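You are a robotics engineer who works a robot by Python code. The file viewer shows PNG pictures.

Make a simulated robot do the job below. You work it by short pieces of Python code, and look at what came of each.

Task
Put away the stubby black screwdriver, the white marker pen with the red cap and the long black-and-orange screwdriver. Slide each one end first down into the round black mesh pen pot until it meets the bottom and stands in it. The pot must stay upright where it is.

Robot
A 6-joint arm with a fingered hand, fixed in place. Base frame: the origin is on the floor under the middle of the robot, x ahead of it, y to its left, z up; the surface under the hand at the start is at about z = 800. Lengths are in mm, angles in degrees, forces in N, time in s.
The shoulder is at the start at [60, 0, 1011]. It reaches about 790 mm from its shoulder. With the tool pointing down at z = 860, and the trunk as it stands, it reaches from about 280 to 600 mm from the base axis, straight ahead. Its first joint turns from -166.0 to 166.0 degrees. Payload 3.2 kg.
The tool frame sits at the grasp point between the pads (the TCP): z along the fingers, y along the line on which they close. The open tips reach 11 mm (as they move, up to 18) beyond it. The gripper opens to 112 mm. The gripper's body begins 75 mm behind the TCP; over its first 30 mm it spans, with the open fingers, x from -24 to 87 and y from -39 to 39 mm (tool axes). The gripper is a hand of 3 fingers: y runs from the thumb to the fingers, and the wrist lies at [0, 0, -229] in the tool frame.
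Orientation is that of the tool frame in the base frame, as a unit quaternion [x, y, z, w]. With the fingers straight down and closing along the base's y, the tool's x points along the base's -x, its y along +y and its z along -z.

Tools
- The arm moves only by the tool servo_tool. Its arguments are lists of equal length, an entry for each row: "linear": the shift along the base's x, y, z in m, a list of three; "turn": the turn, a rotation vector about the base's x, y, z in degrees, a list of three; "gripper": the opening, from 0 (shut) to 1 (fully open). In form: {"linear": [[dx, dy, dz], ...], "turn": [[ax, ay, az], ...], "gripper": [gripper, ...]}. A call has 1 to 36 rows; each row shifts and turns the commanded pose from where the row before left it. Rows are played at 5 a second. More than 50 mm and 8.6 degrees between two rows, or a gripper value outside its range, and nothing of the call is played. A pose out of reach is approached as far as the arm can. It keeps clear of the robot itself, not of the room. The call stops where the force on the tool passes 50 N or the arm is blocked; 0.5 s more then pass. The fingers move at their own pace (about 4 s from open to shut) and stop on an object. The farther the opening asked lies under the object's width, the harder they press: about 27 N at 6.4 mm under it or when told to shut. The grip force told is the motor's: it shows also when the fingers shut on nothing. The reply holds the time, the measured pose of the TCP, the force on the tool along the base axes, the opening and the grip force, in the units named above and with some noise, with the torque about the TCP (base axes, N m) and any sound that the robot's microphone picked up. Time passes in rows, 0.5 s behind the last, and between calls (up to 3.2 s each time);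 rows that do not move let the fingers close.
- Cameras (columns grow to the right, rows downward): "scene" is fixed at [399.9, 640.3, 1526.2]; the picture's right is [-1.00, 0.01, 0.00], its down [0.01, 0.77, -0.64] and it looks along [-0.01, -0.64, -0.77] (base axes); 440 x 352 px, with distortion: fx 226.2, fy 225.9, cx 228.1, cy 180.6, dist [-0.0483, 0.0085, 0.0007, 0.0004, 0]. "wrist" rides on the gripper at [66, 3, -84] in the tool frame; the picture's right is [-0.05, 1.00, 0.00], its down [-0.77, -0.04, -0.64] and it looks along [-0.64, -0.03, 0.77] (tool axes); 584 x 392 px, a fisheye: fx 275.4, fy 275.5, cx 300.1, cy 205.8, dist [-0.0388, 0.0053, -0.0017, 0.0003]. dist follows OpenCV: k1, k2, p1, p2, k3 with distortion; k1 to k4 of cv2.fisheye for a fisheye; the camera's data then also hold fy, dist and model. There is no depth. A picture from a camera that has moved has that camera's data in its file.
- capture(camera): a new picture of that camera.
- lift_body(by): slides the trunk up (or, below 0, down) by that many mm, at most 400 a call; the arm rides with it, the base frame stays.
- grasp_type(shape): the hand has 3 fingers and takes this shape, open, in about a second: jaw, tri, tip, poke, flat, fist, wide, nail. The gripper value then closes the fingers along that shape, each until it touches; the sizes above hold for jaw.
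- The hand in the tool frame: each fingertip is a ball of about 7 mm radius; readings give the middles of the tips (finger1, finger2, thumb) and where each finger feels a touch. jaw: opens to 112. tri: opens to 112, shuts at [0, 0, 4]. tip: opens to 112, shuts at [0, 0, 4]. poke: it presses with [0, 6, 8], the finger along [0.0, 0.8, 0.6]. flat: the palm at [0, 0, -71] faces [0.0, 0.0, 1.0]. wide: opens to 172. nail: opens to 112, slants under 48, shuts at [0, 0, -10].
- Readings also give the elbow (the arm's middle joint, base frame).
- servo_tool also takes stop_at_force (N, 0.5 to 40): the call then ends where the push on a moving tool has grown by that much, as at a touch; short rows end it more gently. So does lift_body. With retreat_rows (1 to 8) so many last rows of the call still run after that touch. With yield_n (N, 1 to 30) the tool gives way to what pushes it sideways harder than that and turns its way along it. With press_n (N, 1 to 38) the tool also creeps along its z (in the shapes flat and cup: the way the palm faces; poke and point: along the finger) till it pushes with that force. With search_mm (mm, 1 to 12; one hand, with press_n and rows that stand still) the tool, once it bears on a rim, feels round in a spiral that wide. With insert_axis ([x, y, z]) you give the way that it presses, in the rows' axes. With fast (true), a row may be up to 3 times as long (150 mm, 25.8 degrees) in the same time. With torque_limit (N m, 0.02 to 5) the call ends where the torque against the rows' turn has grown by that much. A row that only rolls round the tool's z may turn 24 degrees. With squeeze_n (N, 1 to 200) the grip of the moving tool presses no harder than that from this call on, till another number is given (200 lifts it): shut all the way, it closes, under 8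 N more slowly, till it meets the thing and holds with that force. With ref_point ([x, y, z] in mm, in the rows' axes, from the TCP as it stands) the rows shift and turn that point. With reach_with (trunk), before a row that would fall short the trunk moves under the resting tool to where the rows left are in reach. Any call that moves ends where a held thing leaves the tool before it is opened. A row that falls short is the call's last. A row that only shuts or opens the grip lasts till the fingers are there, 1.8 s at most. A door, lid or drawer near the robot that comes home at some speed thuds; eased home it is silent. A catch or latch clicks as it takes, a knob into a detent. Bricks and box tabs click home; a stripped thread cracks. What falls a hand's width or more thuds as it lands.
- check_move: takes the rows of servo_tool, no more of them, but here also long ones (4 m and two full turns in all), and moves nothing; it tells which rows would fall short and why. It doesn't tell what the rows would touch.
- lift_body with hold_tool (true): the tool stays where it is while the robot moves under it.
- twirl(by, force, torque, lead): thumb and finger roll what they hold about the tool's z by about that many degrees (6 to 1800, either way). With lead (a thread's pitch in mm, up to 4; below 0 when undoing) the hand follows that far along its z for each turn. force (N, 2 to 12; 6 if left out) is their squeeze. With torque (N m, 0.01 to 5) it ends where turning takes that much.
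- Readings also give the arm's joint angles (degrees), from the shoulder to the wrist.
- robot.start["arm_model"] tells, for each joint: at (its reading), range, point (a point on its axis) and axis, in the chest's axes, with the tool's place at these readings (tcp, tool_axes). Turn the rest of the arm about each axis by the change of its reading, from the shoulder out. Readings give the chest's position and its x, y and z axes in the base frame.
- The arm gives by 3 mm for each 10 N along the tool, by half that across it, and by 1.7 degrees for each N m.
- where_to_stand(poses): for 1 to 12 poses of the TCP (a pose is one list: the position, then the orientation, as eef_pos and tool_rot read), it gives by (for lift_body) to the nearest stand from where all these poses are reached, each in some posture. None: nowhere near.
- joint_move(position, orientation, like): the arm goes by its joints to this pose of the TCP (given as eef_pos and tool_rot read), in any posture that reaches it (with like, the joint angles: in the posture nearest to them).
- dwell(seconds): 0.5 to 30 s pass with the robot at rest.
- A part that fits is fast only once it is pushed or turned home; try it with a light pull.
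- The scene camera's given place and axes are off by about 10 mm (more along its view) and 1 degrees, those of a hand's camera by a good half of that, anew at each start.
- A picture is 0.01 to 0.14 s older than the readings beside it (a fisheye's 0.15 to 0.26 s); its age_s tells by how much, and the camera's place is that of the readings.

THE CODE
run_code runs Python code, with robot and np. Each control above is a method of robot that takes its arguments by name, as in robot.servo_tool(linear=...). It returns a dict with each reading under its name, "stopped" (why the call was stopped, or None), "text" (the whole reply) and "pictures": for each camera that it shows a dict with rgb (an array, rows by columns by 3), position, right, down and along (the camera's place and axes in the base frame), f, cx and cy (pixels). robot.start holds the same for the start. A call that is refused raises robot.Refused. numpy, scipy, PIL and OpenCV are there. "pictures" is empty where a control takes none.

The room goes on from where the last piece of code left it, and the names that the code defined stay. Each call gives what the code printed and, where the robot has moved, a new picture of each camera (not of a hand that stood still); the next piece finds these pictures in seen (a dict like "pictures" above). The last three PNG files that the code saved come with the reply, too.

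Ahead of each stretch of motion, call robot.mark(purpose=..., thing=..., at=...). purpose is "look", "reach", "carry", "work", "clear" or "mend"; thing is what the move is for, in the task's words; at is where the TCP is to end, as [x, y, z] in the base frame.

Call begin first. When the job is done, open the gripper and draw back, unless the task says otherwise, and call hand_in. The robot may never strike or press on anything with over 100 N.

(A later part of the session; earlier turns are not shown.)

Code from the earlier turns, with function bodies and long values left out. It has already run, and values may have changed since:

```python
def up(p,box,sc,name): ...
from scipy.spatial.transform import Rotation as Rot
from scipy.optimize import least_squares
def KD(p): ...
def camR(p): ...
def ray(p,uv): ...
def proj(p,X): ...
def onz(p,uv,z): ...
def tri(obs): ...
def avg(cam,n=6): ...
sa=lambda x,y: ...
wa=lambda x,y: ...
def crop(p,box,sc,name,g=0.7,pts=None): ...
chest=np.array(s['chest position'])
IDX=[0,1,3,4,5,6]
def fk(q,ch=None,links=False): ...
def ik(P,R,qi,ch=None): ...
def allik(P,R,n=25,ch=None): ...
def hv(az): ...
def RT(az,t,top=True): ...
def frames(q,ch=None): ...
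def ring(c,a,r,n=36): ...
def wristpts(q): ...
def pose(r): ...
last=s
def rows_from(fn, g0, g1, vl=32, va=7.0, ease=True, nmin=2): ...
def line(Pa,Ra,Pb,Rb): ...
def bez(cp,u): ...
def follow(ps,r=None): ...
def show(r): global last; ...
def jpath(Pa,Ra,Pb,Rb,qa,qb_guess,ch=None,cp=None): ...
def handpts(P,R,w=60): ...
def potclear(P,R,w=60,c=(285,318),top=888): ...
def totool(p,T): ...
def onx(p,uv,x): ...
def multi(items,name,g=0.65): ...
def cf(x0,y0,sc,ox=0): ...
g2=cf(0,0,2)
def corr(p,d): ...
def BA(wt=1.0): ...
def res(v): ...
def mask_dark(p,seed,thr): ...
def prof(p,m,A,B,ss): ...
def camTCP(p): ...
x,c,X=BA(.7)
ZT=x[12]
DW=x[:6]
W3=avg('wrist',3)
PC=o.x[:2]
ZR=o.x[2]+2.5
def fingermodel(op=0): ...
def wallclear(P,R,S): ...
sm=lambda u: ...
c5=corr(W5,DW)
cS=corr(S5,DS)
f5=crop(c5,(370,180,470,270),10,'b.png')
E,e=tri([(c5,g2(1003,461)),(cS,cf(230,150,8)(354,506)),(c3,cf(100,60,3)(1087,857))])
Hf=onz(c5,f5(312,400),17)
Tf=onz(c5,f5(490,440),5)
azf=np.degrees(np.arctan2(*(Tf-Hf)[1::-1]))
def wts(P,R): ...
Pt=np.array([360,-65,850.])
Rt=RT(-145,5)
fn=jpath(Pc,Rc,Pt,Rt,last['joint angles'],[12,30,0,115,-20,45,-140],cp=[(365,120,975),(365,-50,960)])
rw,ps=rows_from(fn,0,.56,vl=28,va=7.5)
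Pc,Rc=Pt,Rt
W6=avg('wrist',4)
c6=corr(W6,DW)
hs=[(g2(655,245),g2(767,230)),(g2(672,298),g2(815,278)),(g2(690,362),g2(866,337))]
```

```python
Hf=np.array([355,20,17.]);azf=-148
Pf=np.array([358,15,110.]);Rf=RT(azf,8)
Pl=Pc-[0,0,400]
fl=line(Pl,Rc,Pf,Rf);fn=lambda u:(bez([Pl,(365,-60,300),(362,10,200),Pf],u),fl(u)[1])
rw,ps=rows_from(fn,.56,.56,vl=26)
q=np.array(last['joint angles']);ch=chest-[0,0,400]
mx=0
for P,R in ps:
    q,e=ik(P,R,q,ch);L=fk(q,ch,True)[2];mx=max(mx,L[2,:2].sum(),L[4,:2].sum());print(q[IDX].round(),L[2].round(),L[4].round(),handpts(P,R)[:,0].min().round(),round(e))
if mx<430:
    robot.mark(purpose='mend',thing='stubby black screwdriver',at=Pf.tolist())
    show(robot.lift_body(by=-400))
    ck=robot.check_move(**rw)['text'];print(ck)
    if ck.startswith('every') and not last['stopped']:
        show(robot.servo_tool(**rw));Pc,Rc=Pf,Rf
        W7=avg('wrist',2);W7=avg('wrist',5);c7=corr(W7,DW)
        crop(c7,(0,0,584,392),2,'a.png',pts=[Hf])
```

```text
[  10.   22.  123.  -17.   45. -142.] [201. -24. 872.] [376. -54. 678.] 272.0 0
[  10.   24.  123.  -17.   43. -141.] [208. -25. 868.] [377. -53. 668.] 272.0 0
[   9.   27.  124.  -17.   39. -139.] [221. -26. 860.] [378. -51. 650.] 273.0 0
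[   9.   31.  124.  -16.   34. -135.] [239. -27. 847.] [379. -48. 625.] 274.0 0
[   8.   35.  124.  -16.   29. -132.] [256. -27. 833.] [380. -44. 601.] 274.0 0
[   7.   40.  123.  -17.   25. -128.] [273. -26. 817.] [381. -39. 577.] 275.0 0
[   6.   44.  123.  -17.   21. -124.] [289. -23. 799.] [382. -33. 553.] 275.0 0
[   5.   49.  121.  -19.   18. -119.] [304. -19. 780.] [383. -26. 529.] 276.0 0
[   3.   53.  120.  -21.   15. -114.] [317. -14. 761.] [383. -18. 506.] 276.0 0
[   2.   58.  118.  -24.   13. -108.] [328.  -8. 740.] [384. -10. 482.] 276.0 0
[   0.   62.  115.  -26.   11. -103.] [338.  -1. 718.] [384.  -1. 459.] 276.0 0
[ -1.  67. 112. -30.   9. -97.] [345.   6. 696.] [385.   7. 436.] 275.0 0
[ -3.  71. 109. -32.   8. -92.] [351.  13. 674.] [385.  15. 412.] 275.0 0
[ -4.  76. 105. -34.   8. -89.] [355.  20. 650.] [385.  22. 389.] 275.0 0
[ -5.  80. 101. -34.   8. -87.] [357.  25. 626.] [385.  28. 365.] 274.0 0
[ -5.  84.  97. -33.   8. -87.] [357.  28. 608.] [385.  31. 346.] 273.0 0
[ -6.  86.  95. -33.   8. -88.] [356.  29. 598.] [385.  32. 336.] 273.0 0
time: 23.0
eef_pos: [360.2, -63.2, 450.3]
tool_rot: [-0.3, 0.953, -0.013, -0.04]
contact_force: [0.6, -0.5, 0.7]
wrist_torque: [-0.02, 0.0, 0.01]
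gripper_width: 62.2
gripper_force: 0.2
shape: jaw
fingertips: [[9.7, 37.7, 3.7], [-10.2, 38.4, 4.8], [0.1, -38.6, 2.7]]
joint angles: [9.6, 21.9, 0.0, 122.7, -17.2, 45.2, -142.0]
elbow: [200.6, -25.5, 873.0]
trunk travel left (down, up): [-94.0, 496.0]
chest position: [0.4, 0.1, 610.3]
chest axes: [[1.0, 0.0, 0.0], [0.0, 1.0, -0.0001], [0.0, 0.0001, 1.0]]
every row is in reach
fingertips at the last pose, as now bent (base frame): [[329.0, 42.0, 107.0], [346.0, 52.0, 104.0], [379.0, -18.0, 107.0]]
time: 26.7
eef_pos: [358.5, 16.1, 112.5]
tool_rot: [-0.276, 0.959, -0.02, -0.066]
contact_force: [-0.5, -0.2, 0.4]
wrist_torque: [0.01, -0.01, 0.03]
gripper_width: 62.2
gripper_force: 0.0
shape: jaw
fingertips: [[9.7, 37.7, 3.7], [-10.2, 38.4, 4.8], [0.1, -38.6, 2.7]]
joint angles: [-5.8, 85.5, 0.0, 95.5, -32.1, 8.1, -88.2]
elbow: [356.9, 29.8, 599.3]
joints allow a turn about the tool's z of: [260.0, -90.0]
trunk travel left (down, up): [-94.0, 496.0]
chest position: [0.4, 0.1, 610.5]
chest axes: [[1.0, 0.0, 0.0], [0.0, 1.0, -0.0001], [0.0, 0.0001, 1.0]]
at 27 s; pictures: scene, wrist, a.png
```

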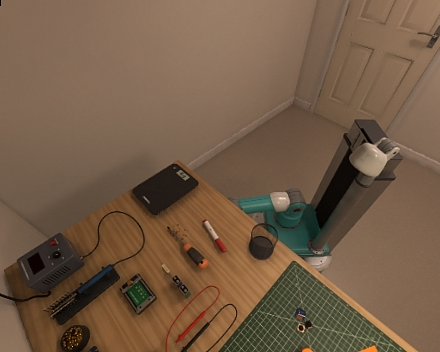

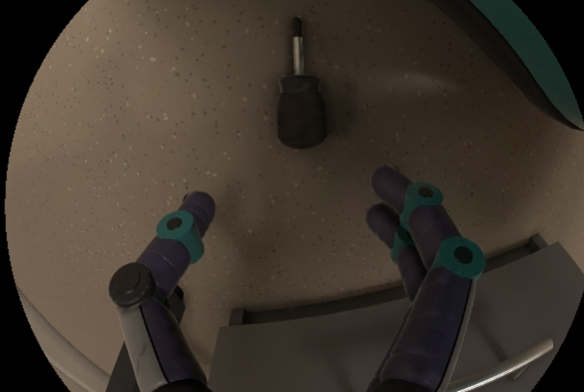

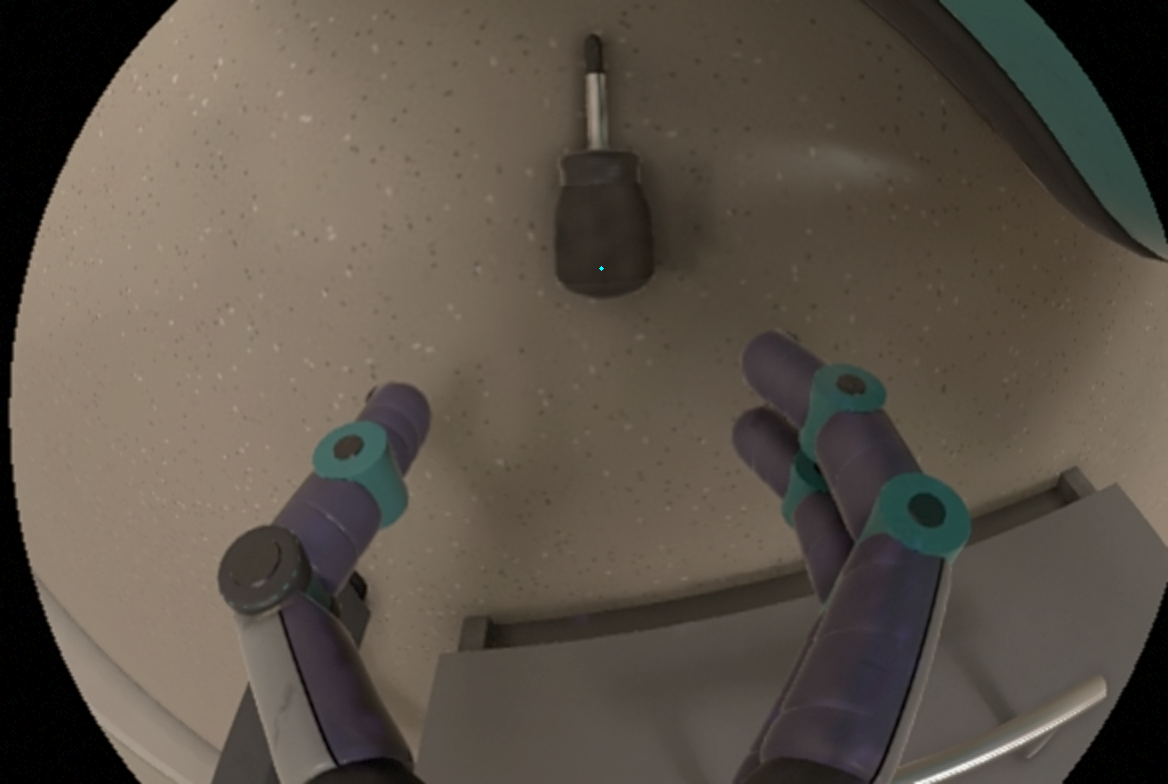

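```python
f7=crop(c7,(260,10,345,155),8,'a.png',g=.5)
print(c7['position'])
print(onz(c7,g2(594,34),5),onz(c7,[g2(*q) for q in[(597,152),(555,262),(654,262),(555,225),(650,222),(604,297)]],17))
print('handle end',tri([(c7,g2(1103,686)),(c6,g2(767,230))]))
```

```text
[305.6  -6.6 198.9]
[284.2 -22.8   5. ] [[320.4  -1.   17. ]
 [360.9   5.3  17. ]
 [344.1  34.7  17. ]
 [349.2  -0.9  17. ]
 [332.6  26.2  17. ]
 [363.9  26.3  17. ]]
handle end (array([348.5, 228.5, 156. ]), [7.2, 7.2])
at 27 s; pictures: a.png
```

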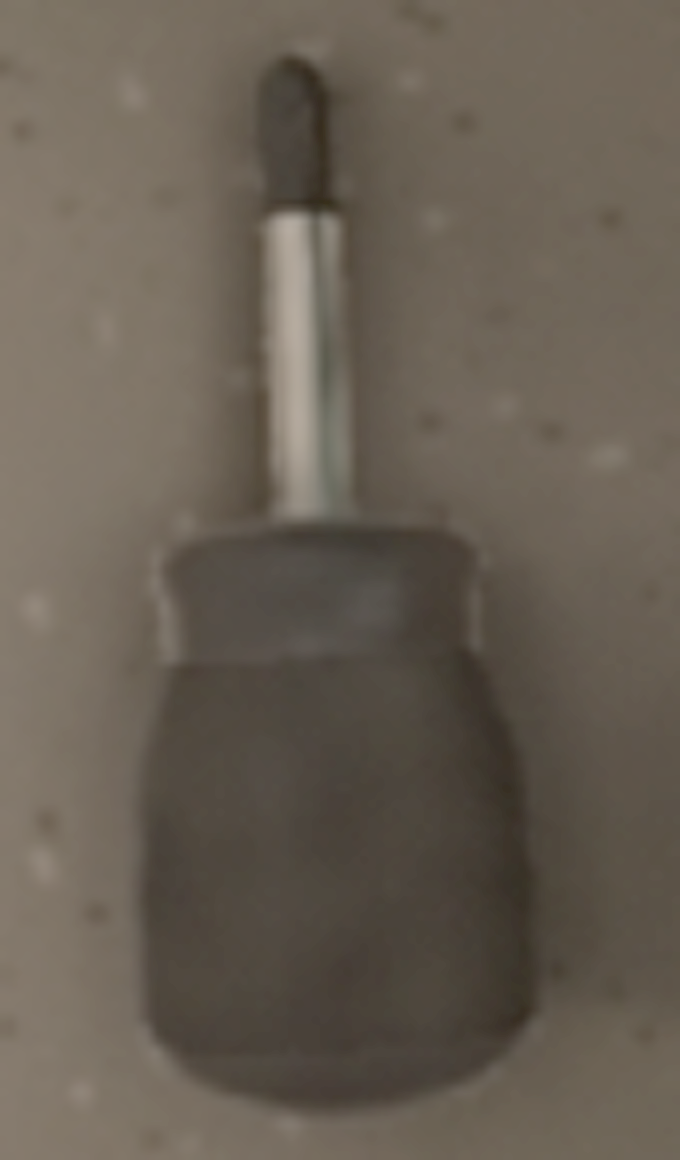

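```python
Pc=(camTCP(W7)[0]+pose(last)[0])/2
Rg=RT(-148,6);Pg=np.array([344.3,14.9,13.5])-4.2*Rg[:,2]
fl=line(Pc,Rc,Pg+[0,0,14],Rg);fn=lambda u:(bez([Pc,Pg+[0,0,55],Pg+[0,0,14]],u),fl(u)[1])
rw,ps=rows_from(fn,.56,.5,vl=16);follow(ps+[(Pg,Rg)])
ck=robot.check_move(**rw)['text'];print(ck)
if ck.startswith('every'):
    robot.mark(purpose='mend',thing='stubby black screwdriver',at=Pg.tolist())
    show(robot.servo_tool(**rw));Rc=Rg
    W8=avg('wrist',3);c8=corr(W8,DW);print(camTCP(W8)[0])
    f8=crop(c8,(180,20,420,260),4,'a.png',g=.55,pts=[(344.3,14.9,16.5),(284.2,-22.8,5),(360.9,5.3,17),(344.1,34.7,17)])
```

```text
0 [358.5  17.2 111.2] [ -6.  86.  95. -32.   8. -88.] 0.0
3 [349.6  15.8  79.6] [ -6.  91.  92. -44.   5. -75.] 0.0
6 [344.7  15.1  37.8] [ -5. 100.  83. -49.   4. -70.] 0.0
8 [344.7  15.1  17.7] [ -5. 104.  78. -37.   5. -82.] 0.0
every row is in reach
fingertips at the last pose, as now bent (base frame): [[316.0, 40.0, 27.0], [332.0, 50.0, 24.0], [365.0, -20.0, 28.0]]
time: 28.8
eef_pos: [346.5, 13.2, 30.8]
tool_rot: [-0.276, 0.96, -0.015, -0.051]
contact_force: [0.5, 0.4, -0.2]
wrist_torque: [-0.01, 0.04, 0.03]
gripper_width: 56.3
gripper_force: 0.1
shape: jaw
fingertips: [[9.8, 35.7, 4.5], [-10.4, 34.6, 4.4], [0.1, -36.2, 3.6]]
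joint angles: [-4.9, 100.9, 0.0, 81.5, -44.5, 4.7, -74.9]
elbow: [343.3, 25.4, 523.2]
joints allow a turn about the tool's z of: [250.0, -110.0]
trunk travel left (down, up): [-94.0, 496.0]
chest position: [0.4, 0.1, 610.5]
chest axes: [[1.0, 0.0, 0.0], [0.0, 1.0, -0.0001], [0.0, 0.0001, 1.0]]
[344.2  12.9  29.9]
at 29 s; pictures: scene, wrist, a.png
```

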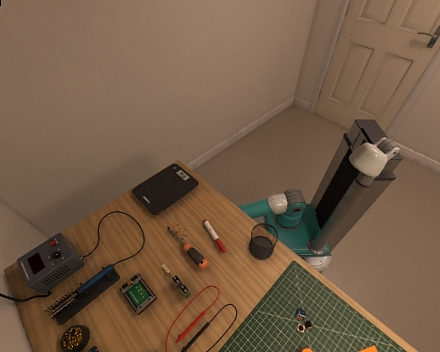

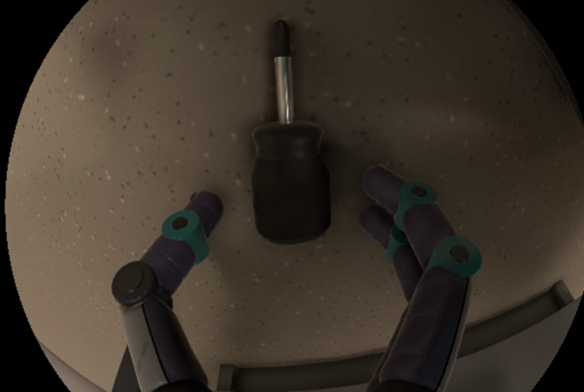

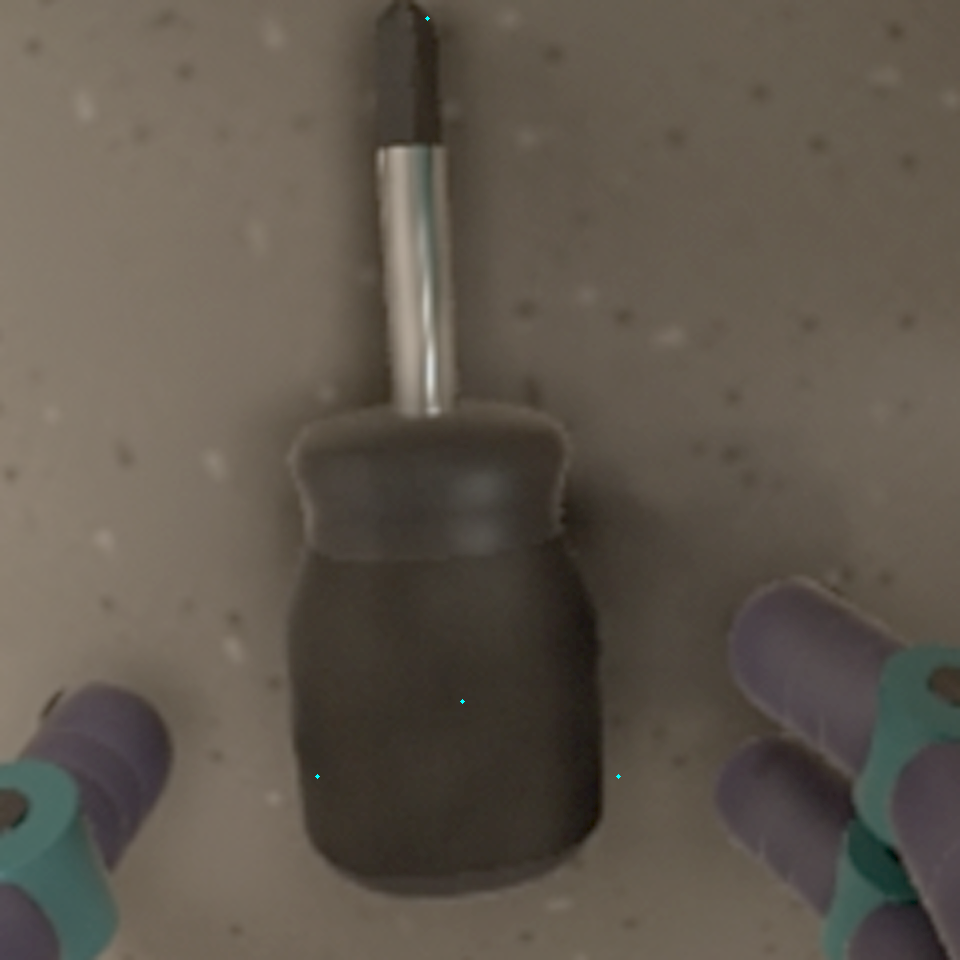

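```python
print(tri([(c8,f8(411,146)),(c7,f7(302,211))]),tri([(c8,f8(405,0)),(c7,f7(290,57))]),tri([(c8,f8(213,463)),(c7,f7(36,610))]),tri([(c8,f8(234,650)),(c7,f7(71,866))]))
e8=onz(c8,[f8(*q) for q in[(289,640),(597,625),(304,825),(603,810),(293,458),(569,445),(445,898)]],16.5);print(e8)
t8=onz(c8,f8(405,0),4);m8=[(e8[i]+e8[i+1])/2 for i in(0,2,4)]
print(t8,[(np.linalg.norm(m-t8).round(1),np.linalg.norm(e8[2*i]-e8[2*i+1]).round(1)) for i,m in enumerate(m8)],np.linalg.norm(e8[-1]-t8))
G=(m8[0]+m8[1])/2;G[2]=13.5;P8=camTCP(W8)[0];Pg=G-4.2*Rg[:,2];print(Pg-P8)
rw,ps=rows_from(line(P8,Rc,Pg,Rc),.5,.5,vl=5,ease=False)
show(robot.servo_tool(**rw,stop_at_force=4));Pc=Pg
if not last['stopped']:
    show(robot.servo_tool(linear=[[0,0,0]]*4,turn=[[0,0,0]]*4,gripper=[0]*4,squeeze_n=11))
W9=avg('wrist',3);c9=corr(W9,DW)
crop(c9,(130,0,470,300),3,'a.png',g=.55)
```

```text
(array([296.6, -16.4,   7.3]), [1.1, 1.1]) (array([283.9, -24.5,   4.3]), [1.2, 1.2]) (array([340.3, -19.7,  -2. ]), [1.3, 1.3]) (array([360.1,  -6.4,   0.9]), [2.3, 2.3])
[[346.7  -4.6  16.5]
 [329.4  22.5  16.5]
 [368.4   7.   16.5]
 [349.2  36.1  16.5]
 [328.2 -12.8  16.5]
 [314.1   9.8  16.5]
 [370.2  26.7  16.5]]
[283.4 -25.7   4. ] [(np.float64(65.9), np.float64(32.2)), (np.float64(89.8), np.float64(34.9)), (np.float64(46.5), np.float64(26.6))] 102.08700879638074
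[  4.6   2.6 -12.3]
time: 29.9
eef_pos: [347.7, 15.2, 18.0]
tool_rot: [-0.276, 0.96, -0.014, -0.051]
contact_force: [-1.1, -0.2, -0.6]
wrist_torque: [0.01, -0.01, -0.03]
gripper_width: 56.3
gripper_force: 0.1
shape: jaw
fingertips: [[9.8, 35.7, 4.5], [-10.4, 34.6, 4.4], [0.1, -36.2, 3.6]]
joint angles: [-5.3, 103.8, 0.0, 76.9, -32.0, 6.3, -88.0]
elbow: [338.3, 27.5, 506.1]
joints allow a turn about the tool's z of: [260.0, -90.0]
trunk travel left (down, up): [-94.0, 496.0]
chest position: [0.4, 0.1, 610.4]
chest axes: [[1.0, 0.0, 0.0], [0.0, 1.0, -0.0001], [0.0, 0.0001, 1.0]]
time: 32.0
eef_pos: [348.1, 15.2, 18.4]
tool_rot: [-0.275, 0.96, -0.014, -0.051]
contact_force: [0.9, -0.1, 0.1]
mean force: [0.04, 0.05, 0.13]
wrist_torque: [0.0, 0.0, -0.01]
gripper_width: 29.9
gripper_force: 11.6
shape: jaw
fingertips: [[9.3, 21.1, 4.7], [-10.4, 20.6, 4.1], [-0.2, -22.5, 3.2]]
touch: [[9.0, 16.5, 2.5], [-9.9, 17.0, 3.8], [-0.3, -16.8, 4.1]]
joint angles: [-5.3, 103.7, 0.0, 77.0, -32.1, 6.3, -87.8]
elbow: [338.3, 27.5, 506.1]
joints allow a turn about the tool's z of: [260.0, -90.0]
trunk travel left (down, up): [-94.0, 496.0]
chest position: [0.4, 0.1, 610.4]
chest axes: [[1.0, 0.0, 0.0], [0.0, 1.0, -0.0001], [0.0, 0.0001, 1.0]]
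at 32 s; pictures: scene, wrist, a.png
```

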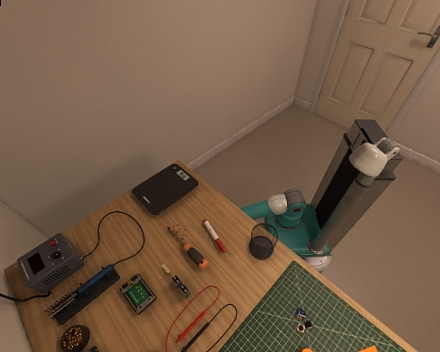

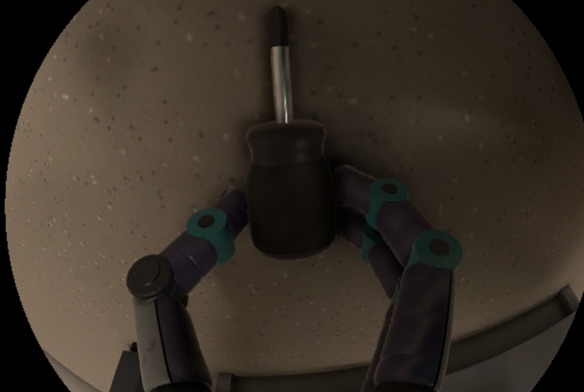

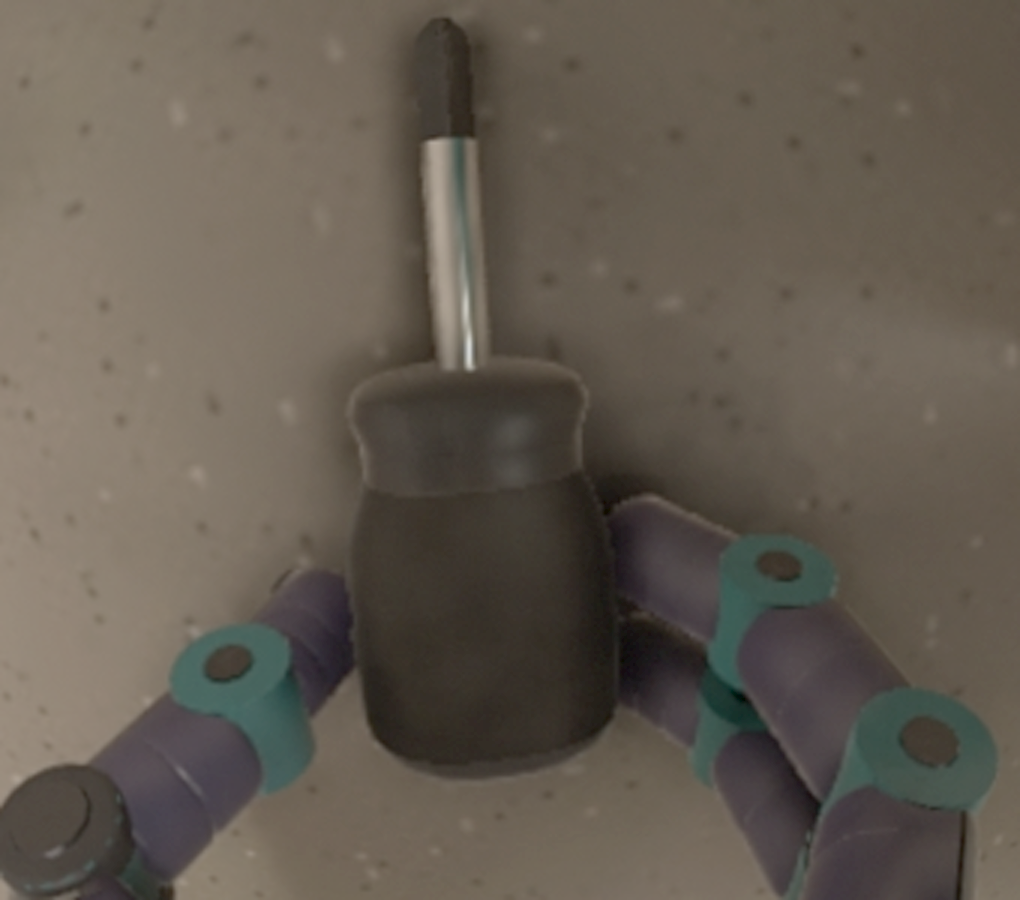

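```python
def still(n,g=0,**k): return robot.servo_tool(linear=[[0,0,0]]*n,turn=[[0,0,0]]*n,gripper=[g]*n,**k)
def brief(r):
    global last
    last=r;print('\n'.join(l for l in r['text'].split('\n') if not l.startswith(('chest','trunk','elbow','shape','joints allow'))))
robot.mark(purpose='mend',thing='stubby black screwdriver',at=(Pc+[0,0,25]).tolist())
brief(robot.servo_tool(linear=[[0,0,d/1000] for d in(3,5,6,6,5)],turn=[[0,0,0]]*5,gripper=[0]*5));Pc=Pc+[0,0,25]
W10=avg('wrist',3);c10=corr(W10,DW)
multi([(W9,(200,0,400,280),3),(W10,(200,0,400,280),3)],'a.png',g=.55)
```

```text
time: 33.4
eef_pos: [349.9, 16.0, 42.6]
tool_rot: [-0.275, 0.96, -0.014, -0.051]
contact_force: [0.2, 0.3, -0.4]
wrist_torque: [-0.02, -0.02, -0.01]
gripper_width: 29.9
gripper_force: 11.3
fingertips: [[9.3, 21.1, 4.7], [-10.4, 20.6, 4.1], [-0.2, -22.5, 3.2]]
touch: [[10.4, 17.8, 3.0], [-10.5, 17.0, 3.4], [0.6, -17.5, 3.8]]
joint angles: [-5.4, 98.6, 0.0, 83.7, -42.4, 4.8, -76.6]
at 33 s; pictures: scene, wrist, a.png
```

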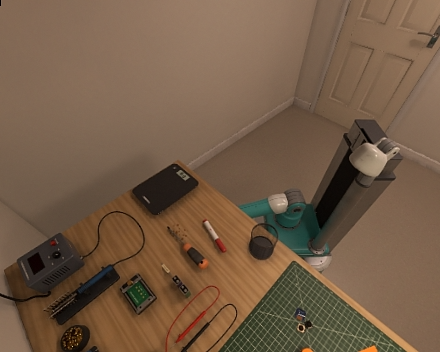

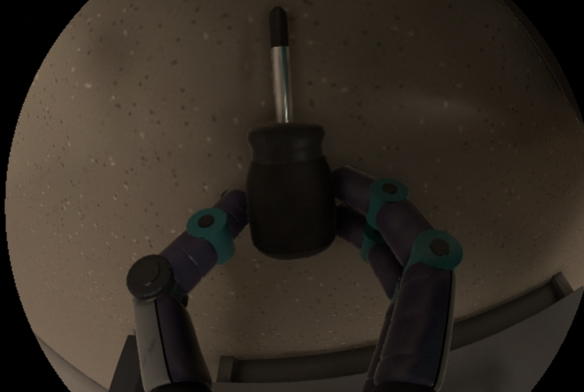

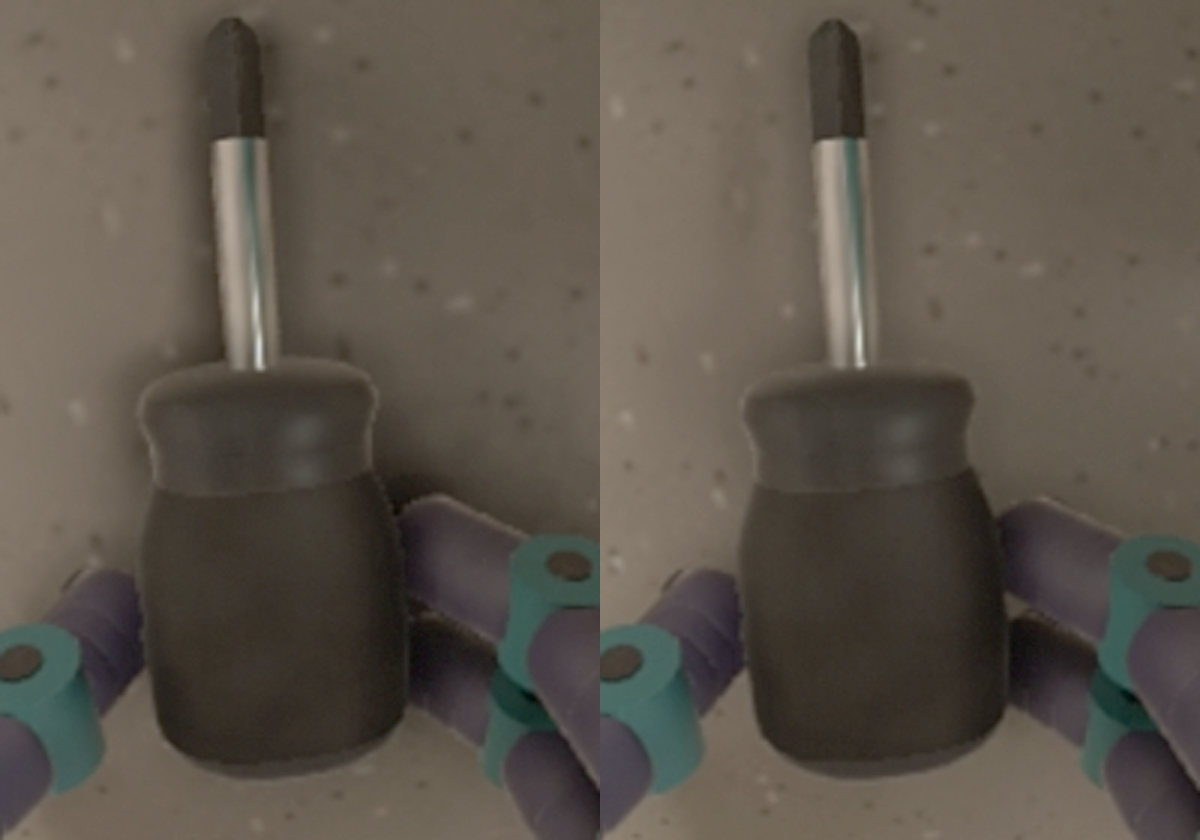

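```python
Pu=np.array([362,-65,470.]);Ru=RT(-148,6)
fn=lambda u:(bez([Pc,(352,10,200),(365,-60,300),Pu],u),Ru)
rw,ps=rows_from(fn,0,0,vl=22);follow(ps)
ck=robot.check_move(**rw)['text'];print(ck)
if ck.startswith('every'):
    robot.mark(purpose='mend',thing='stubby black screwdriver',at=(Pu+[0,0,400]).tolist())
    brief(robot.servo_tool(**rw))
    if not last['stopped']:
        show(robot.lift_body(by=400));Pc=Pu+[0,0,400];Rc=Ru
W11=avg('wrist',3)
multi([(W10,(200,0,400,280),3),(W11,(200,0,400,280),3)],'a.png',g=.55)
def onaxis(p,uv,A,a):
    d=ray(p,uv);M=np.array([a,-d]).T;t=np.linalg.lstsq(M,p['position']-A,rcond=None)[0]
    return round(float(t[0]),1),round(float(np.linalg.norm(A+a*t[0]-p['position']-d*t[1])),1)
A=np.array([284.2,-22.8,3.5]);a=np.array([344.5,15,16.5])-A;a/=np.linalg.norm(a)
print([onaxis(c7,f7(*q),A,a) for q in[(290,57),(302,211),(160,570),(483,560),(170,662),(478,648),(142,790),(527,780),(145,1010),(540,1000),(190,1070),(490,1065),(335,1110)]])
print('scale',onz(cS,[(199,183),(155,214),(133,193)],810))
```

```text
0 [348.8  15.5  42.7] [ -5.  99.  84. -44.   5. -75.] 0.0
3 [350.   12.   88.7] [ -5.  89.  95. -68.   3. -51.] 0.0
6 [352.7   1.2 152.2] [ -3.  77. 106. -64.   4. -57.] 0.0
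9 [355.8 -14.5 214.7] [  0.  65. 115. -35.   7. -90.] 0.0
12 [358.9 -32.  276.7] [   3.   53.  121.  -21.   13. -111.] 0.0
15 [361.3 -48.  339.1] [   6.   41.  123.  -17.   24. -124.] 0.0
18 [362.4 -59.5 402.5] [   8.   30.  123.  -17.   36. -133.] 0.0
21 [362.1 -64.7 461.4] [   9.   21.  121.  -19.   50. -140.] 0.0
22 [362. -65. 470.] [   9.   20.  120.  -19.   52. -141.] 0.0
every row is in reach
fingertips at the last pose, as now bent (base frame): [[343.0, -52.0, 467.0], [360.0, -42.0, 465.0], [374.0, -83.0, 467.0]]
time: 38.2
eef_pos: [360.2, -65.7, 469.1]
tool_rot: [-0.276, 0.96, -0.015, -0.05]
contact_force: [0.3, -0.5, -0.7]
wrist_torque: [0.02, -0.03, 0.03]
gripper_width: 29.9
gripper_force: 11.1
fingertips: [[9.3, 21.1, 4.7], [-10.4, 20.6, 4.1], [-0.2, -22.5, 3.2]]
touch: [[10.4, 16.8, 2.9], [-10.6, 17.1, 4.4], [0.1, -16.8, 4.3]]
joint angles: [9.3, 19.7, 0.0, 120.6, -19.4, 51.7, -140.8]
time: 43.5
eef_pos: [360.1, -65.0, 869.5]
tool_rot: [-0.276, 0.96, -0.015, -0.051]
contact_force: [-0.7, -0.4, -0.9]
wrist_torque: [0.03, -0.02, 0.01]
gripper_width: 29.9
gripper_force: 11.0
shape: jaw
fingertips: [[9.3, 21.1, 4.7], [-10.4, 20.6, 4.1], [-0.2, -22.5, 3.2]]
touch: [[9.4, 17.0, 1.9], [-10.0, 16.4, 4.4], [0.0, -17.2, 3.9]]
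joint angles: [9.3, 19.9, 0.0, 120.5, -19.3, 51.6, -140.7]
elbow: [192.5, -22.6, 1275.2]
trunk travel left (down, up): [-494.0, 96.0]
chest position: [-0.1, 0.2, 1010.3]
chest axes: [[1.0, 0.0, 0.0], [0.0, 1.0, -0.0001], [0.0, 0.0001, 1.0]]
[(-0.3, 0.6), (14.6, 0.2), (46.4, 13.4), (46.7, 13.4), (54.4, 12.9), (54.3, 12.7), (65.3, 15.8), (65.8, 16.4), (84.2, 16.6), (84.7, 16.9), (89.7, 13.1), (90.4, 12.5), (94.0, 0.9)]
scale [[501.1  51.8 810. ]
 [650.7 199.2 810. ]
 [756.2 103.4 810. ]]
at 44 s; pictures: scene, wrist, a.png
```

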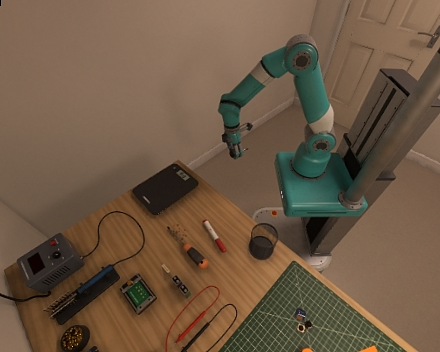

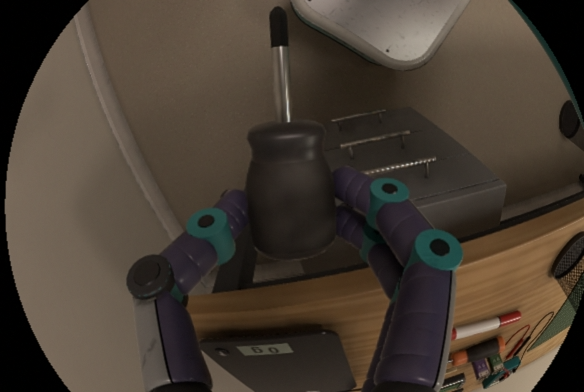

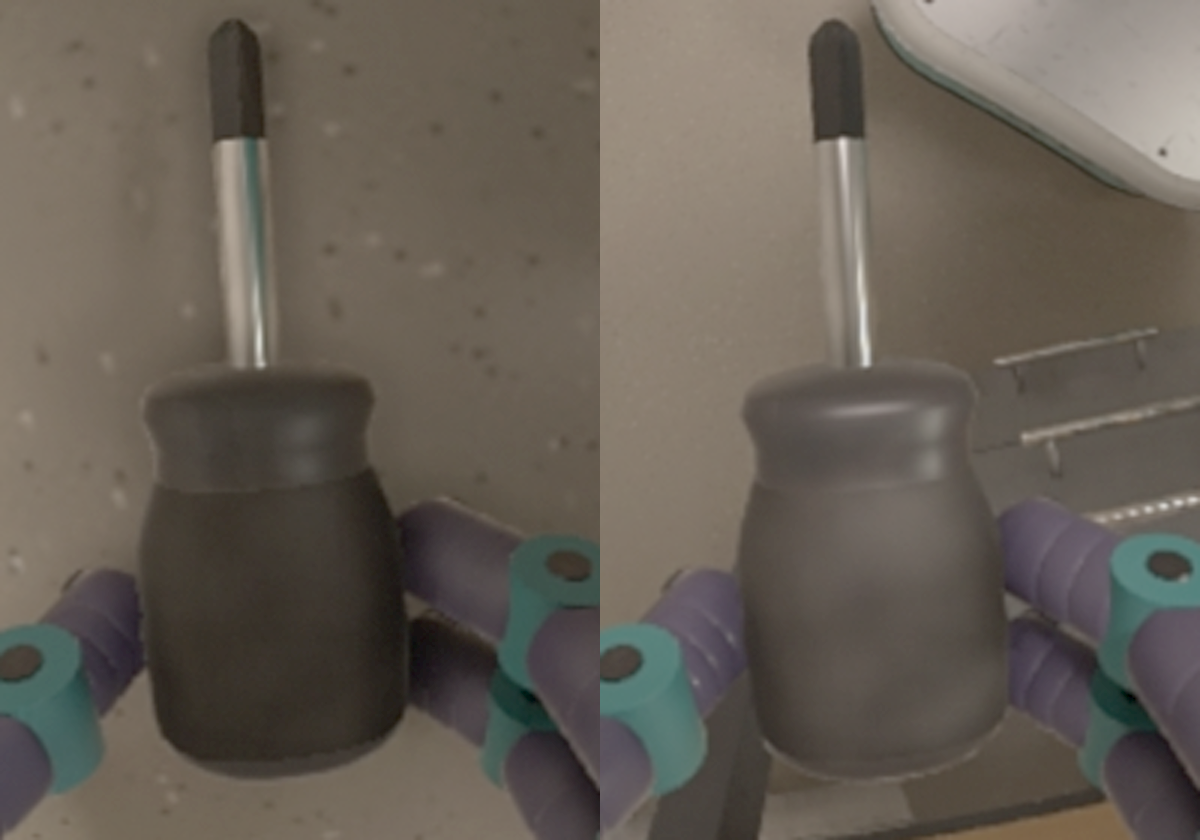

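```python
azd=52
Pd=np.array([470,135,ZT+18.0]);Rd=RT(azd,6)
fn=lambda u:(bez([Pc,(385,-10,890),(470,130,900),Pd+[0,0,8]],u),RT(-148+(azd-360+148)*min(1,u/.85),6))
rw,ps=rows_from(fn,0,0,vl=18,va=8);qd=follow(ps)
print(robot.check_move(**rw)['text'])
q=qd
for t in(6,20,35,50,62,68):
    R=RT(azd,t);q,e=ik(Pd,R,q);print(t,q[IDX].round(),round(e,1),handpts(Pd,R)[:-12,2].min().round())
for AZ in(30,55,90,120):
    print(AZ,ik(np.r_[PC,998],RT(AZ,-10),q)[0][IDX].round(),ik(np.r_[PC,888],RT(AZ,-10),q)[0][IDX].round())
```

```text
0 [362. -65. 870.] [   9.   20.  120.  -19.   52. -141.] 0.0
3 [369.5 -48.4 875.1] [   7.   21.  118.  -18.   55. -125.] 0.0
6 [383.8 -20.3 880.7] [   4.   22.  114.  -15.   59. -102.] 0.0
9 [400.8  11.3 883.9] [  0.  24. 110. -12.  60. -77.] 0.0
12 [419.1  44.  883.9] [ -4.  26. 107.  -9.  59. -52.] 0.0
15 [436.8  75.  879.7] [ -8.  28. 104.  -7.  57. -24.] 0.0
18 [452.2 102.1 870.5] [-11.  30. 102.  -6.  53.   4.] 0.0
21 [463.7 122.5 855.5] [-15.  33. 100.  -7.  49.  33.] 0.0
24 [470.  135.  824.9] [-16.  38.  99.  -6.  44.  39.] 0.0
every row is in reach
fingertips at the last pose, as now bent (base frame): [[491.0, 130.0, 823.0], [479.0, 114.0, 820.0], [451.0, 148.0, 823.0]]
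6 [-16.  39.  99.  -5.  43.  39.] 0.0 889.0
20 [-11.  35. 112.  31.  25.  10.] 0.0 879.0
35 [ -5.  35. 122.  89.  29. -55.] 0.0 865.0
50 [  1.  40. 128. 105.  51. -91.] 0.0 847.0
62 [   5.   48.  130.  102.   71. -108.] 0.0 831.0
68 [   7.   52.  129.   99.   82. -115.] 0.0 823.0
30 [-54.  27.  78. -27. 102.  82.] [-64.  24. 118. 164. -38. -26.]
55 [-56.  28.  76. -32. 103.  59.] [-65.  25. 115. 164. -43. -49.]
90 [-59.  27.  79. -36. 100.  29.] [-66.  26. 113. 164. -47. -82.]
120 [-61.  24.  83. -37.  94.   5.] [-61.  31.  97. -29.  68.  18.]
at 44 s; pictures: scene, wrist
```

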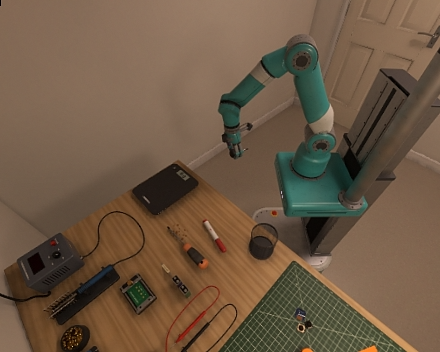

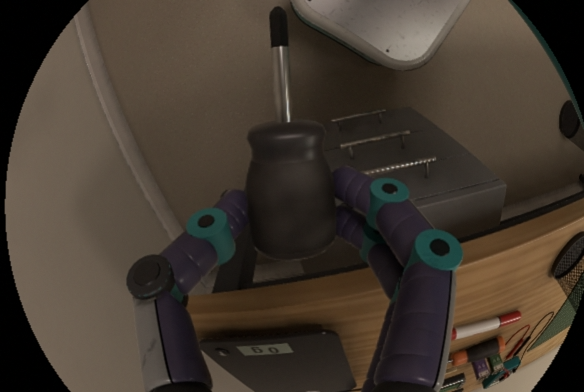

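```python
robot.mark(purpose='mend',thing='stubby black screwdriver',at=Pd.tolist())
brief(robot.servo_tool(**rw));Rc=Rd
if not last['stopped']:
    dz=last['eef_pos'][2]-Pd[2]+1.5
    n=int(np.ceil(dz/1.5))
    brief(robot.servo_tool(linear=[[0,0,-dz/n/1000]]*n,turn=[[0,0,0]]*n,gripper=[0]*n,stop_at_force=2))
W12=avg('wrist',3);print(camTCP(W12)[0])
multi([(W9,(200,0,400,280),3),(W12,(200,0,400,280),3)],'a.png',g=.55)
```

```text
time: 48.8
eef_pos: [470.6, 134.5, 824.5]
tool_rot: [0.897, 0.438, 0.046, -0.024]
contact_force: [0.2, 0.3, 0.1]
wrist_torque: [-0.03, 0.01, -0.03]
gripper_width: 29.9
gripper_force: 11.0
fingertips: [[9.3, 21.1, 4.7], [-10.4, 20.6, 4.1], [-0.2, -22.5, 3.2]]
touch: [[10.7, 16.0, 3.0], [-10.0, 16.7, 3.8], [-0.3, -17.0, 4.9]]
joint angles: [-16.2, 38.3, 0.0, 98.9, -5.8, 44.4, 38.2]
time: 50.9
eef_pos: [468.4, 134.9, 817.5]
tool_rot: [0.897, 0.438, 0.047, -0.024]
contact_force: [-0.3, -0.4, 0.4]
wrist_torque: [-0.01, -0.01, 0.03]
gripper_width: 29.9
gripper_force: 10.9
fingertips: [[10.3, 21.4, 4.3], [-10.4, 20.6, 4.1], [-0.2, -22.5, 3.2]]
touch: [[9.1, 16.8, 3.5], [-9.8, 16.9, 3.8], [-0.3, -17.8, 4.0]]
joint angles: [-16.3, 39.0, 0.0, 99.4, -5.1, 42.9, 38.5]
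stopped in row 7: the force on the tool changed by as much as was asked; the commanded pose now lies on the row's line, as far along as the tool got
[468.9 135.5 816.1]
at 51 s; pictures: scene, wrist, a.png
```

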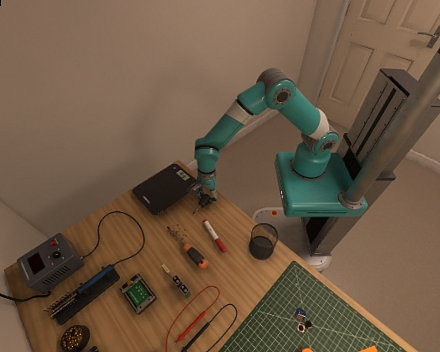

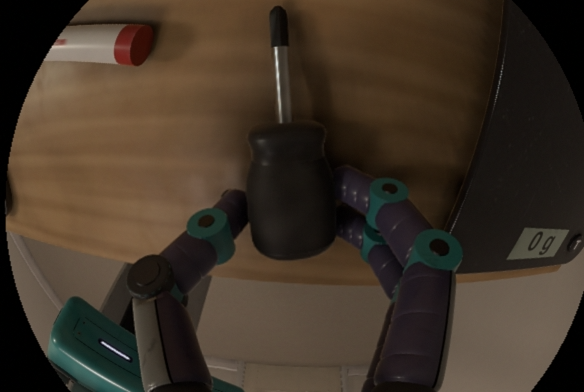

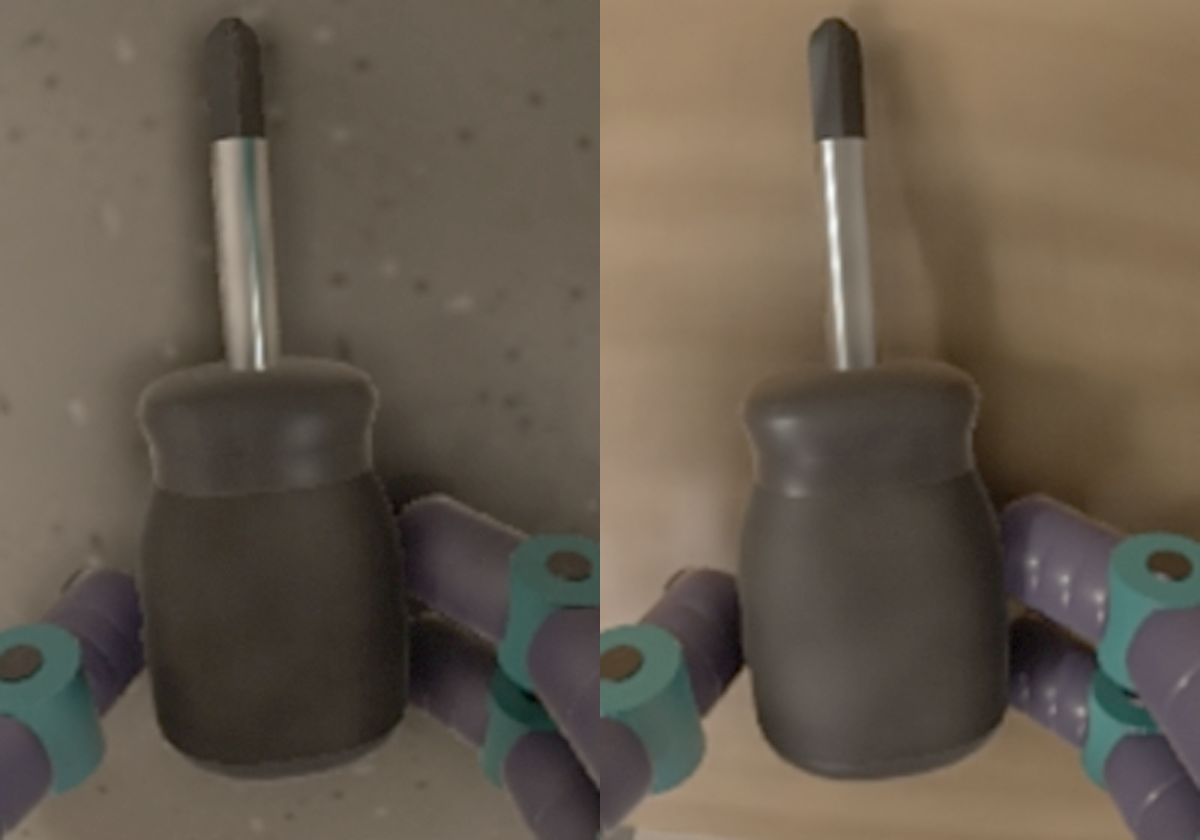

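```python
Pc=np.array([469.2,135.1,816.7])
Rg=RT(azd+1,62);Pm=Pc+[0,0,9]-4.5*hv(azd)
fl=line(Pc,Rc,Pm,Rg);fn=lambda u:(bez([Pc,Pc+[0,0,10],Pm+[0,0,2],Pm],u),fl(u)[1])
rw,ps=rows_from(fn,.5,.5,va=5)
pre=dict(linear=[[0,0,0]]*5,turn=[[0,0,0]]*5,gripper=[.3,.35,.4,.45,.5])
rw={k:pre[k]+rw[k] for k in rw}
ck=robot.check_move(**rw)['text'];print(ck)
if ck.startswith('every'):
    robot.mark(purpose='mend',thing='stubby black screwdriver',at=Pm.tolist())
    brief(robot.servo_tool(**rw));Pc,Rc=Pm,Rg
W13=avg('wrist',2);W13=avg('wrist',4);c13=corr(W13,DW);P13=camTCP(W13)[0];print(Pc,P13)
f13=crop(c13,(180,60,420,280),4,'a.png',g=.55)
```

```text
every row is in reach
fingertips at the last pose, as now bent (base frame): [[488.0, 124.0, 834.0], [481.0, 117.0, 816.0], [449.0, 146.0, 825.0]]
time: 56.0
eef_pos: [466.7, 131.1, 827.2]
tool_rot: [0.768, 0.384, 0.459, -0.228]
contact_force: [-0.7, -0.9, -0.6]
wrist_torque: [0.02, -0.02, -0.01]
gripper_width: 55.0
gripper_force: 0.2
fingertips: [[10.2, 34.5, 4.5], [-10.5, 33.7, 3.8], [-0.1, -35.5, 2.7]]
joint angles: [6.0, 45.5, 0.0, 130.6, 99.9, 70.3, -105.7]
[466.4 131.6 825.7] [466.1 130.2 825.6]
at 56 s; pictures: scene, wrist, a.png
```

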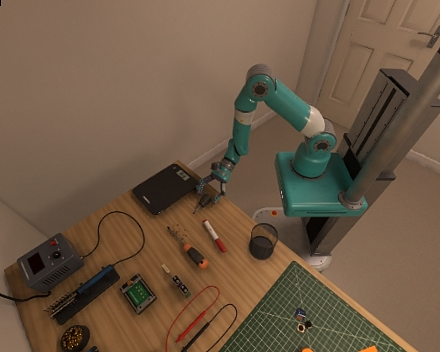

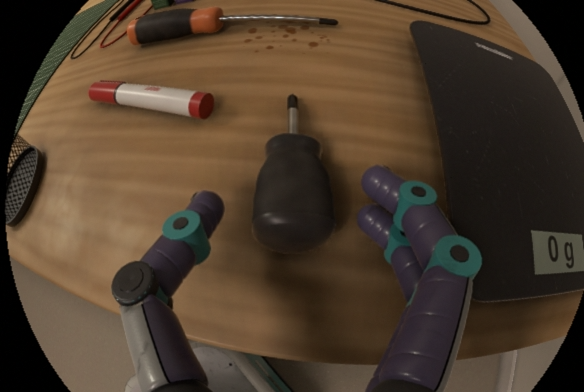

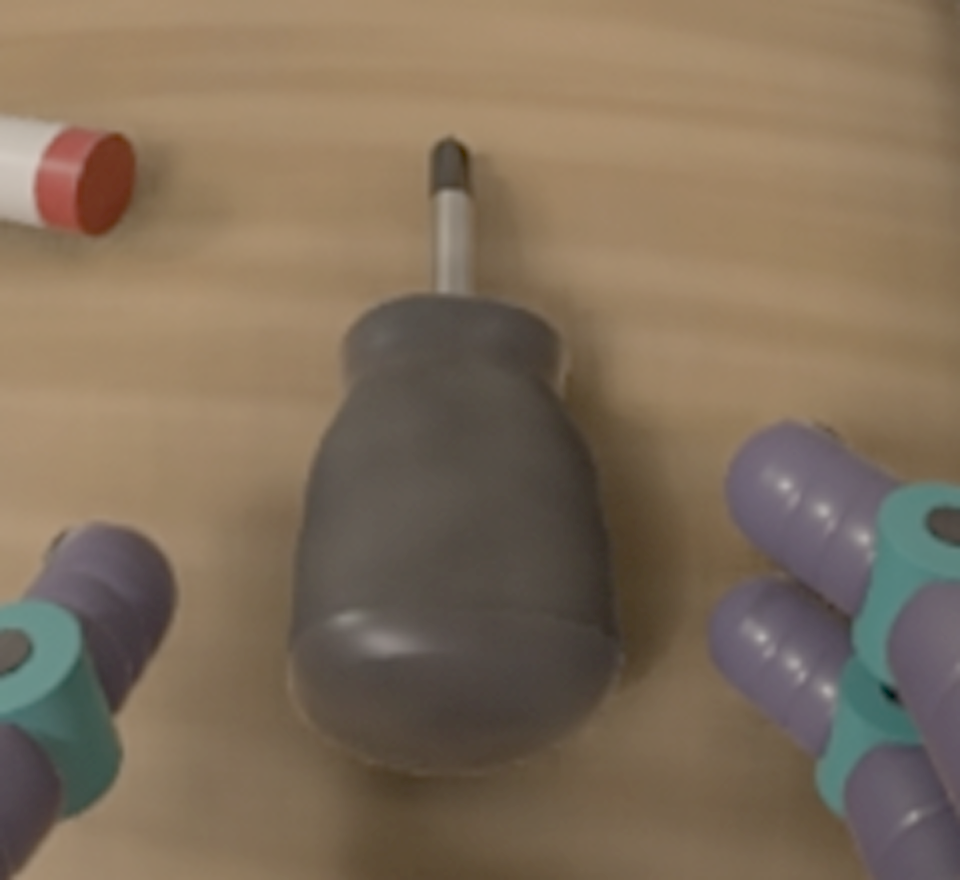

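```python
ZT=798.8
tip=onz(c13,f13(450,137),ZT+3.5);print('tip',tip,tri([(c13,f13(451,193)),(corr(W12,DW),cf(200,0,3,600)(840,137))]))
seam=[f13(*q) for q in[(292,655),(315,628),(370,608),(450,603),(530,609),(590,627),(620,655)]]
def circres(v):
    C=v[:3];a=(C-tip)/np.linalg.norm(C-tip);d=ray(c13,seam)
    Xs=c13['position']+d*(((C-c13['position'])@a)/(d@a))[:,None]
    sl=[np.linalg.norm(np.cross(C-c13['position'],ray(c13,f13(*q))))-v[3] for q in[(288,668),(623,660)]]
    return np.r_[(np.linalg.norm(Xs-C,axis=1)-v[3]),sl,(v[3]-16.9)*3]
o=least_squares(circres,[464,128,818,17]);Cs=o.x[:3];print(o.x,o.fun,'s',np.linalg.norm(Cs-tip))
for zz in(817,818,819):
    Cz=c13['position']+(Cs-c13['position'])*(zz-c13['position'][2])/(Cs[2]-c13['position'][2]);print(zz,Cz,np.linalg.norm(Cz-tip).round(1),(16.9*(zz-c13['position'][2])/(Cs[2]-c13['position'][2])).round(1))
a=(Cs-tip)/np.linalg.norm(Cs-tip);print('az',np.degrees(np.arctan2(-a[1],-a[0])),'pitch',np.degrees(np.arcsin(a[2])))
print([onaxis(c13,f13(*q),tip,a) for q in[(341,352),(568,352),(310,480),(597,470),(294,560),(610,550)]])
print('grip now',P13+4*Rc[:,2])
```

```text
tip [518.  198.9 802.3] (array([506.5, 183.4, 810.1]), [0.3, 0.3])
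[462.6 124.3 820.   16.9] [-0.   0.6  0.3 -0.6 -0.3  0.3  0.2 -0.3  0.1  0.1] s 94.62628307860108
817 [463.  125.1 817. ] 93.2 17.4
818 [462.8 124.8 818. ] 93.7 17.2
819 [462.7 124.5 819. ] 94.2 17.1
az 53.415931146036684 pitch 10.764687644156048
[(49.7, 13.6), (50.2, 14.4), (70.1, 15.8), (69.2, 16.3), (80.9, 16.8), (80.0, 16.7)]
grip now [468.3 133.1 823.8]
at 56 s; pictures: none, as the robot has not moved
```

```python
G=np.array([462.7,124.5,0])+9*hv(53.4);d=G-(P13+4*Rc[:,2]);d[2]=-7.8;print(d)
rw,ps=rows_from(line(Pc,Rc,Pc+d,Rc),.5,.42,vl=2.5,ease=False)
robot.mark(purpose='mend',thing='stubby black screwdriver',at=(Pc+d).tolist())
brief(robot.servo_tool(**rw,stop_at_force=4));Pc=Pc+d
if not last['stopped']:
    brief(still(5,0,squeeze_n=9))
W14=avg('wrist',3)
multi([(W3,(200,60,400,280),3),(W14,(200,60,400,280),3)],'a.png',g=.55)
```

```text
[-0.2 -1.3 -7.8]
time: 57.1
eef_pos: [466.2, 128.9, 818.5]
tool_rot: [0.768, 0.384, 0.459, -0.228]
contact_force: [0.0, -0.2, -1.6]
wrist_torque: [0.0, -0.02, -0.04]
gripper_width: 46.7
gripper_force: 0.0
fingertips: [[10.2, 29.8, 4.3], [-9.4, 30.1, 3.9], [-0.1, -31.0, 3.6]]
joint angles: [6.3, 47.2, 0.0, 130.0, 99.8, 71.0, -107.0]
time: 59.3
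eef_pos: [466.0, 129.0, 818.6]
tool_rot: [0.768, 0.384, 0.458, -0.229]
contact_force: [-1.0, 0.7, -0.2]
mean force: [-0.19, 0.19, 0.16]
wrist_torque: [0.01, -0.04, 0.0]
gripper_width: 29.1
gripper_force: 9.0
fingertips: [[9.9, 20.8, 4.1], [-9.7, 20.0, 3.4], [0.0, -21.7, 2.9]]
touch: [[7.6, 17.0, 4.6], [-9.0, 15.4, 3.8], [-0.6, -16.7, 4.9]]
joint angles: [6.3, 47.2, 0.0, 130.1, 99.8, 71.0, -107.0]
at 59 s; pictures: scene, wrist, a.png
```

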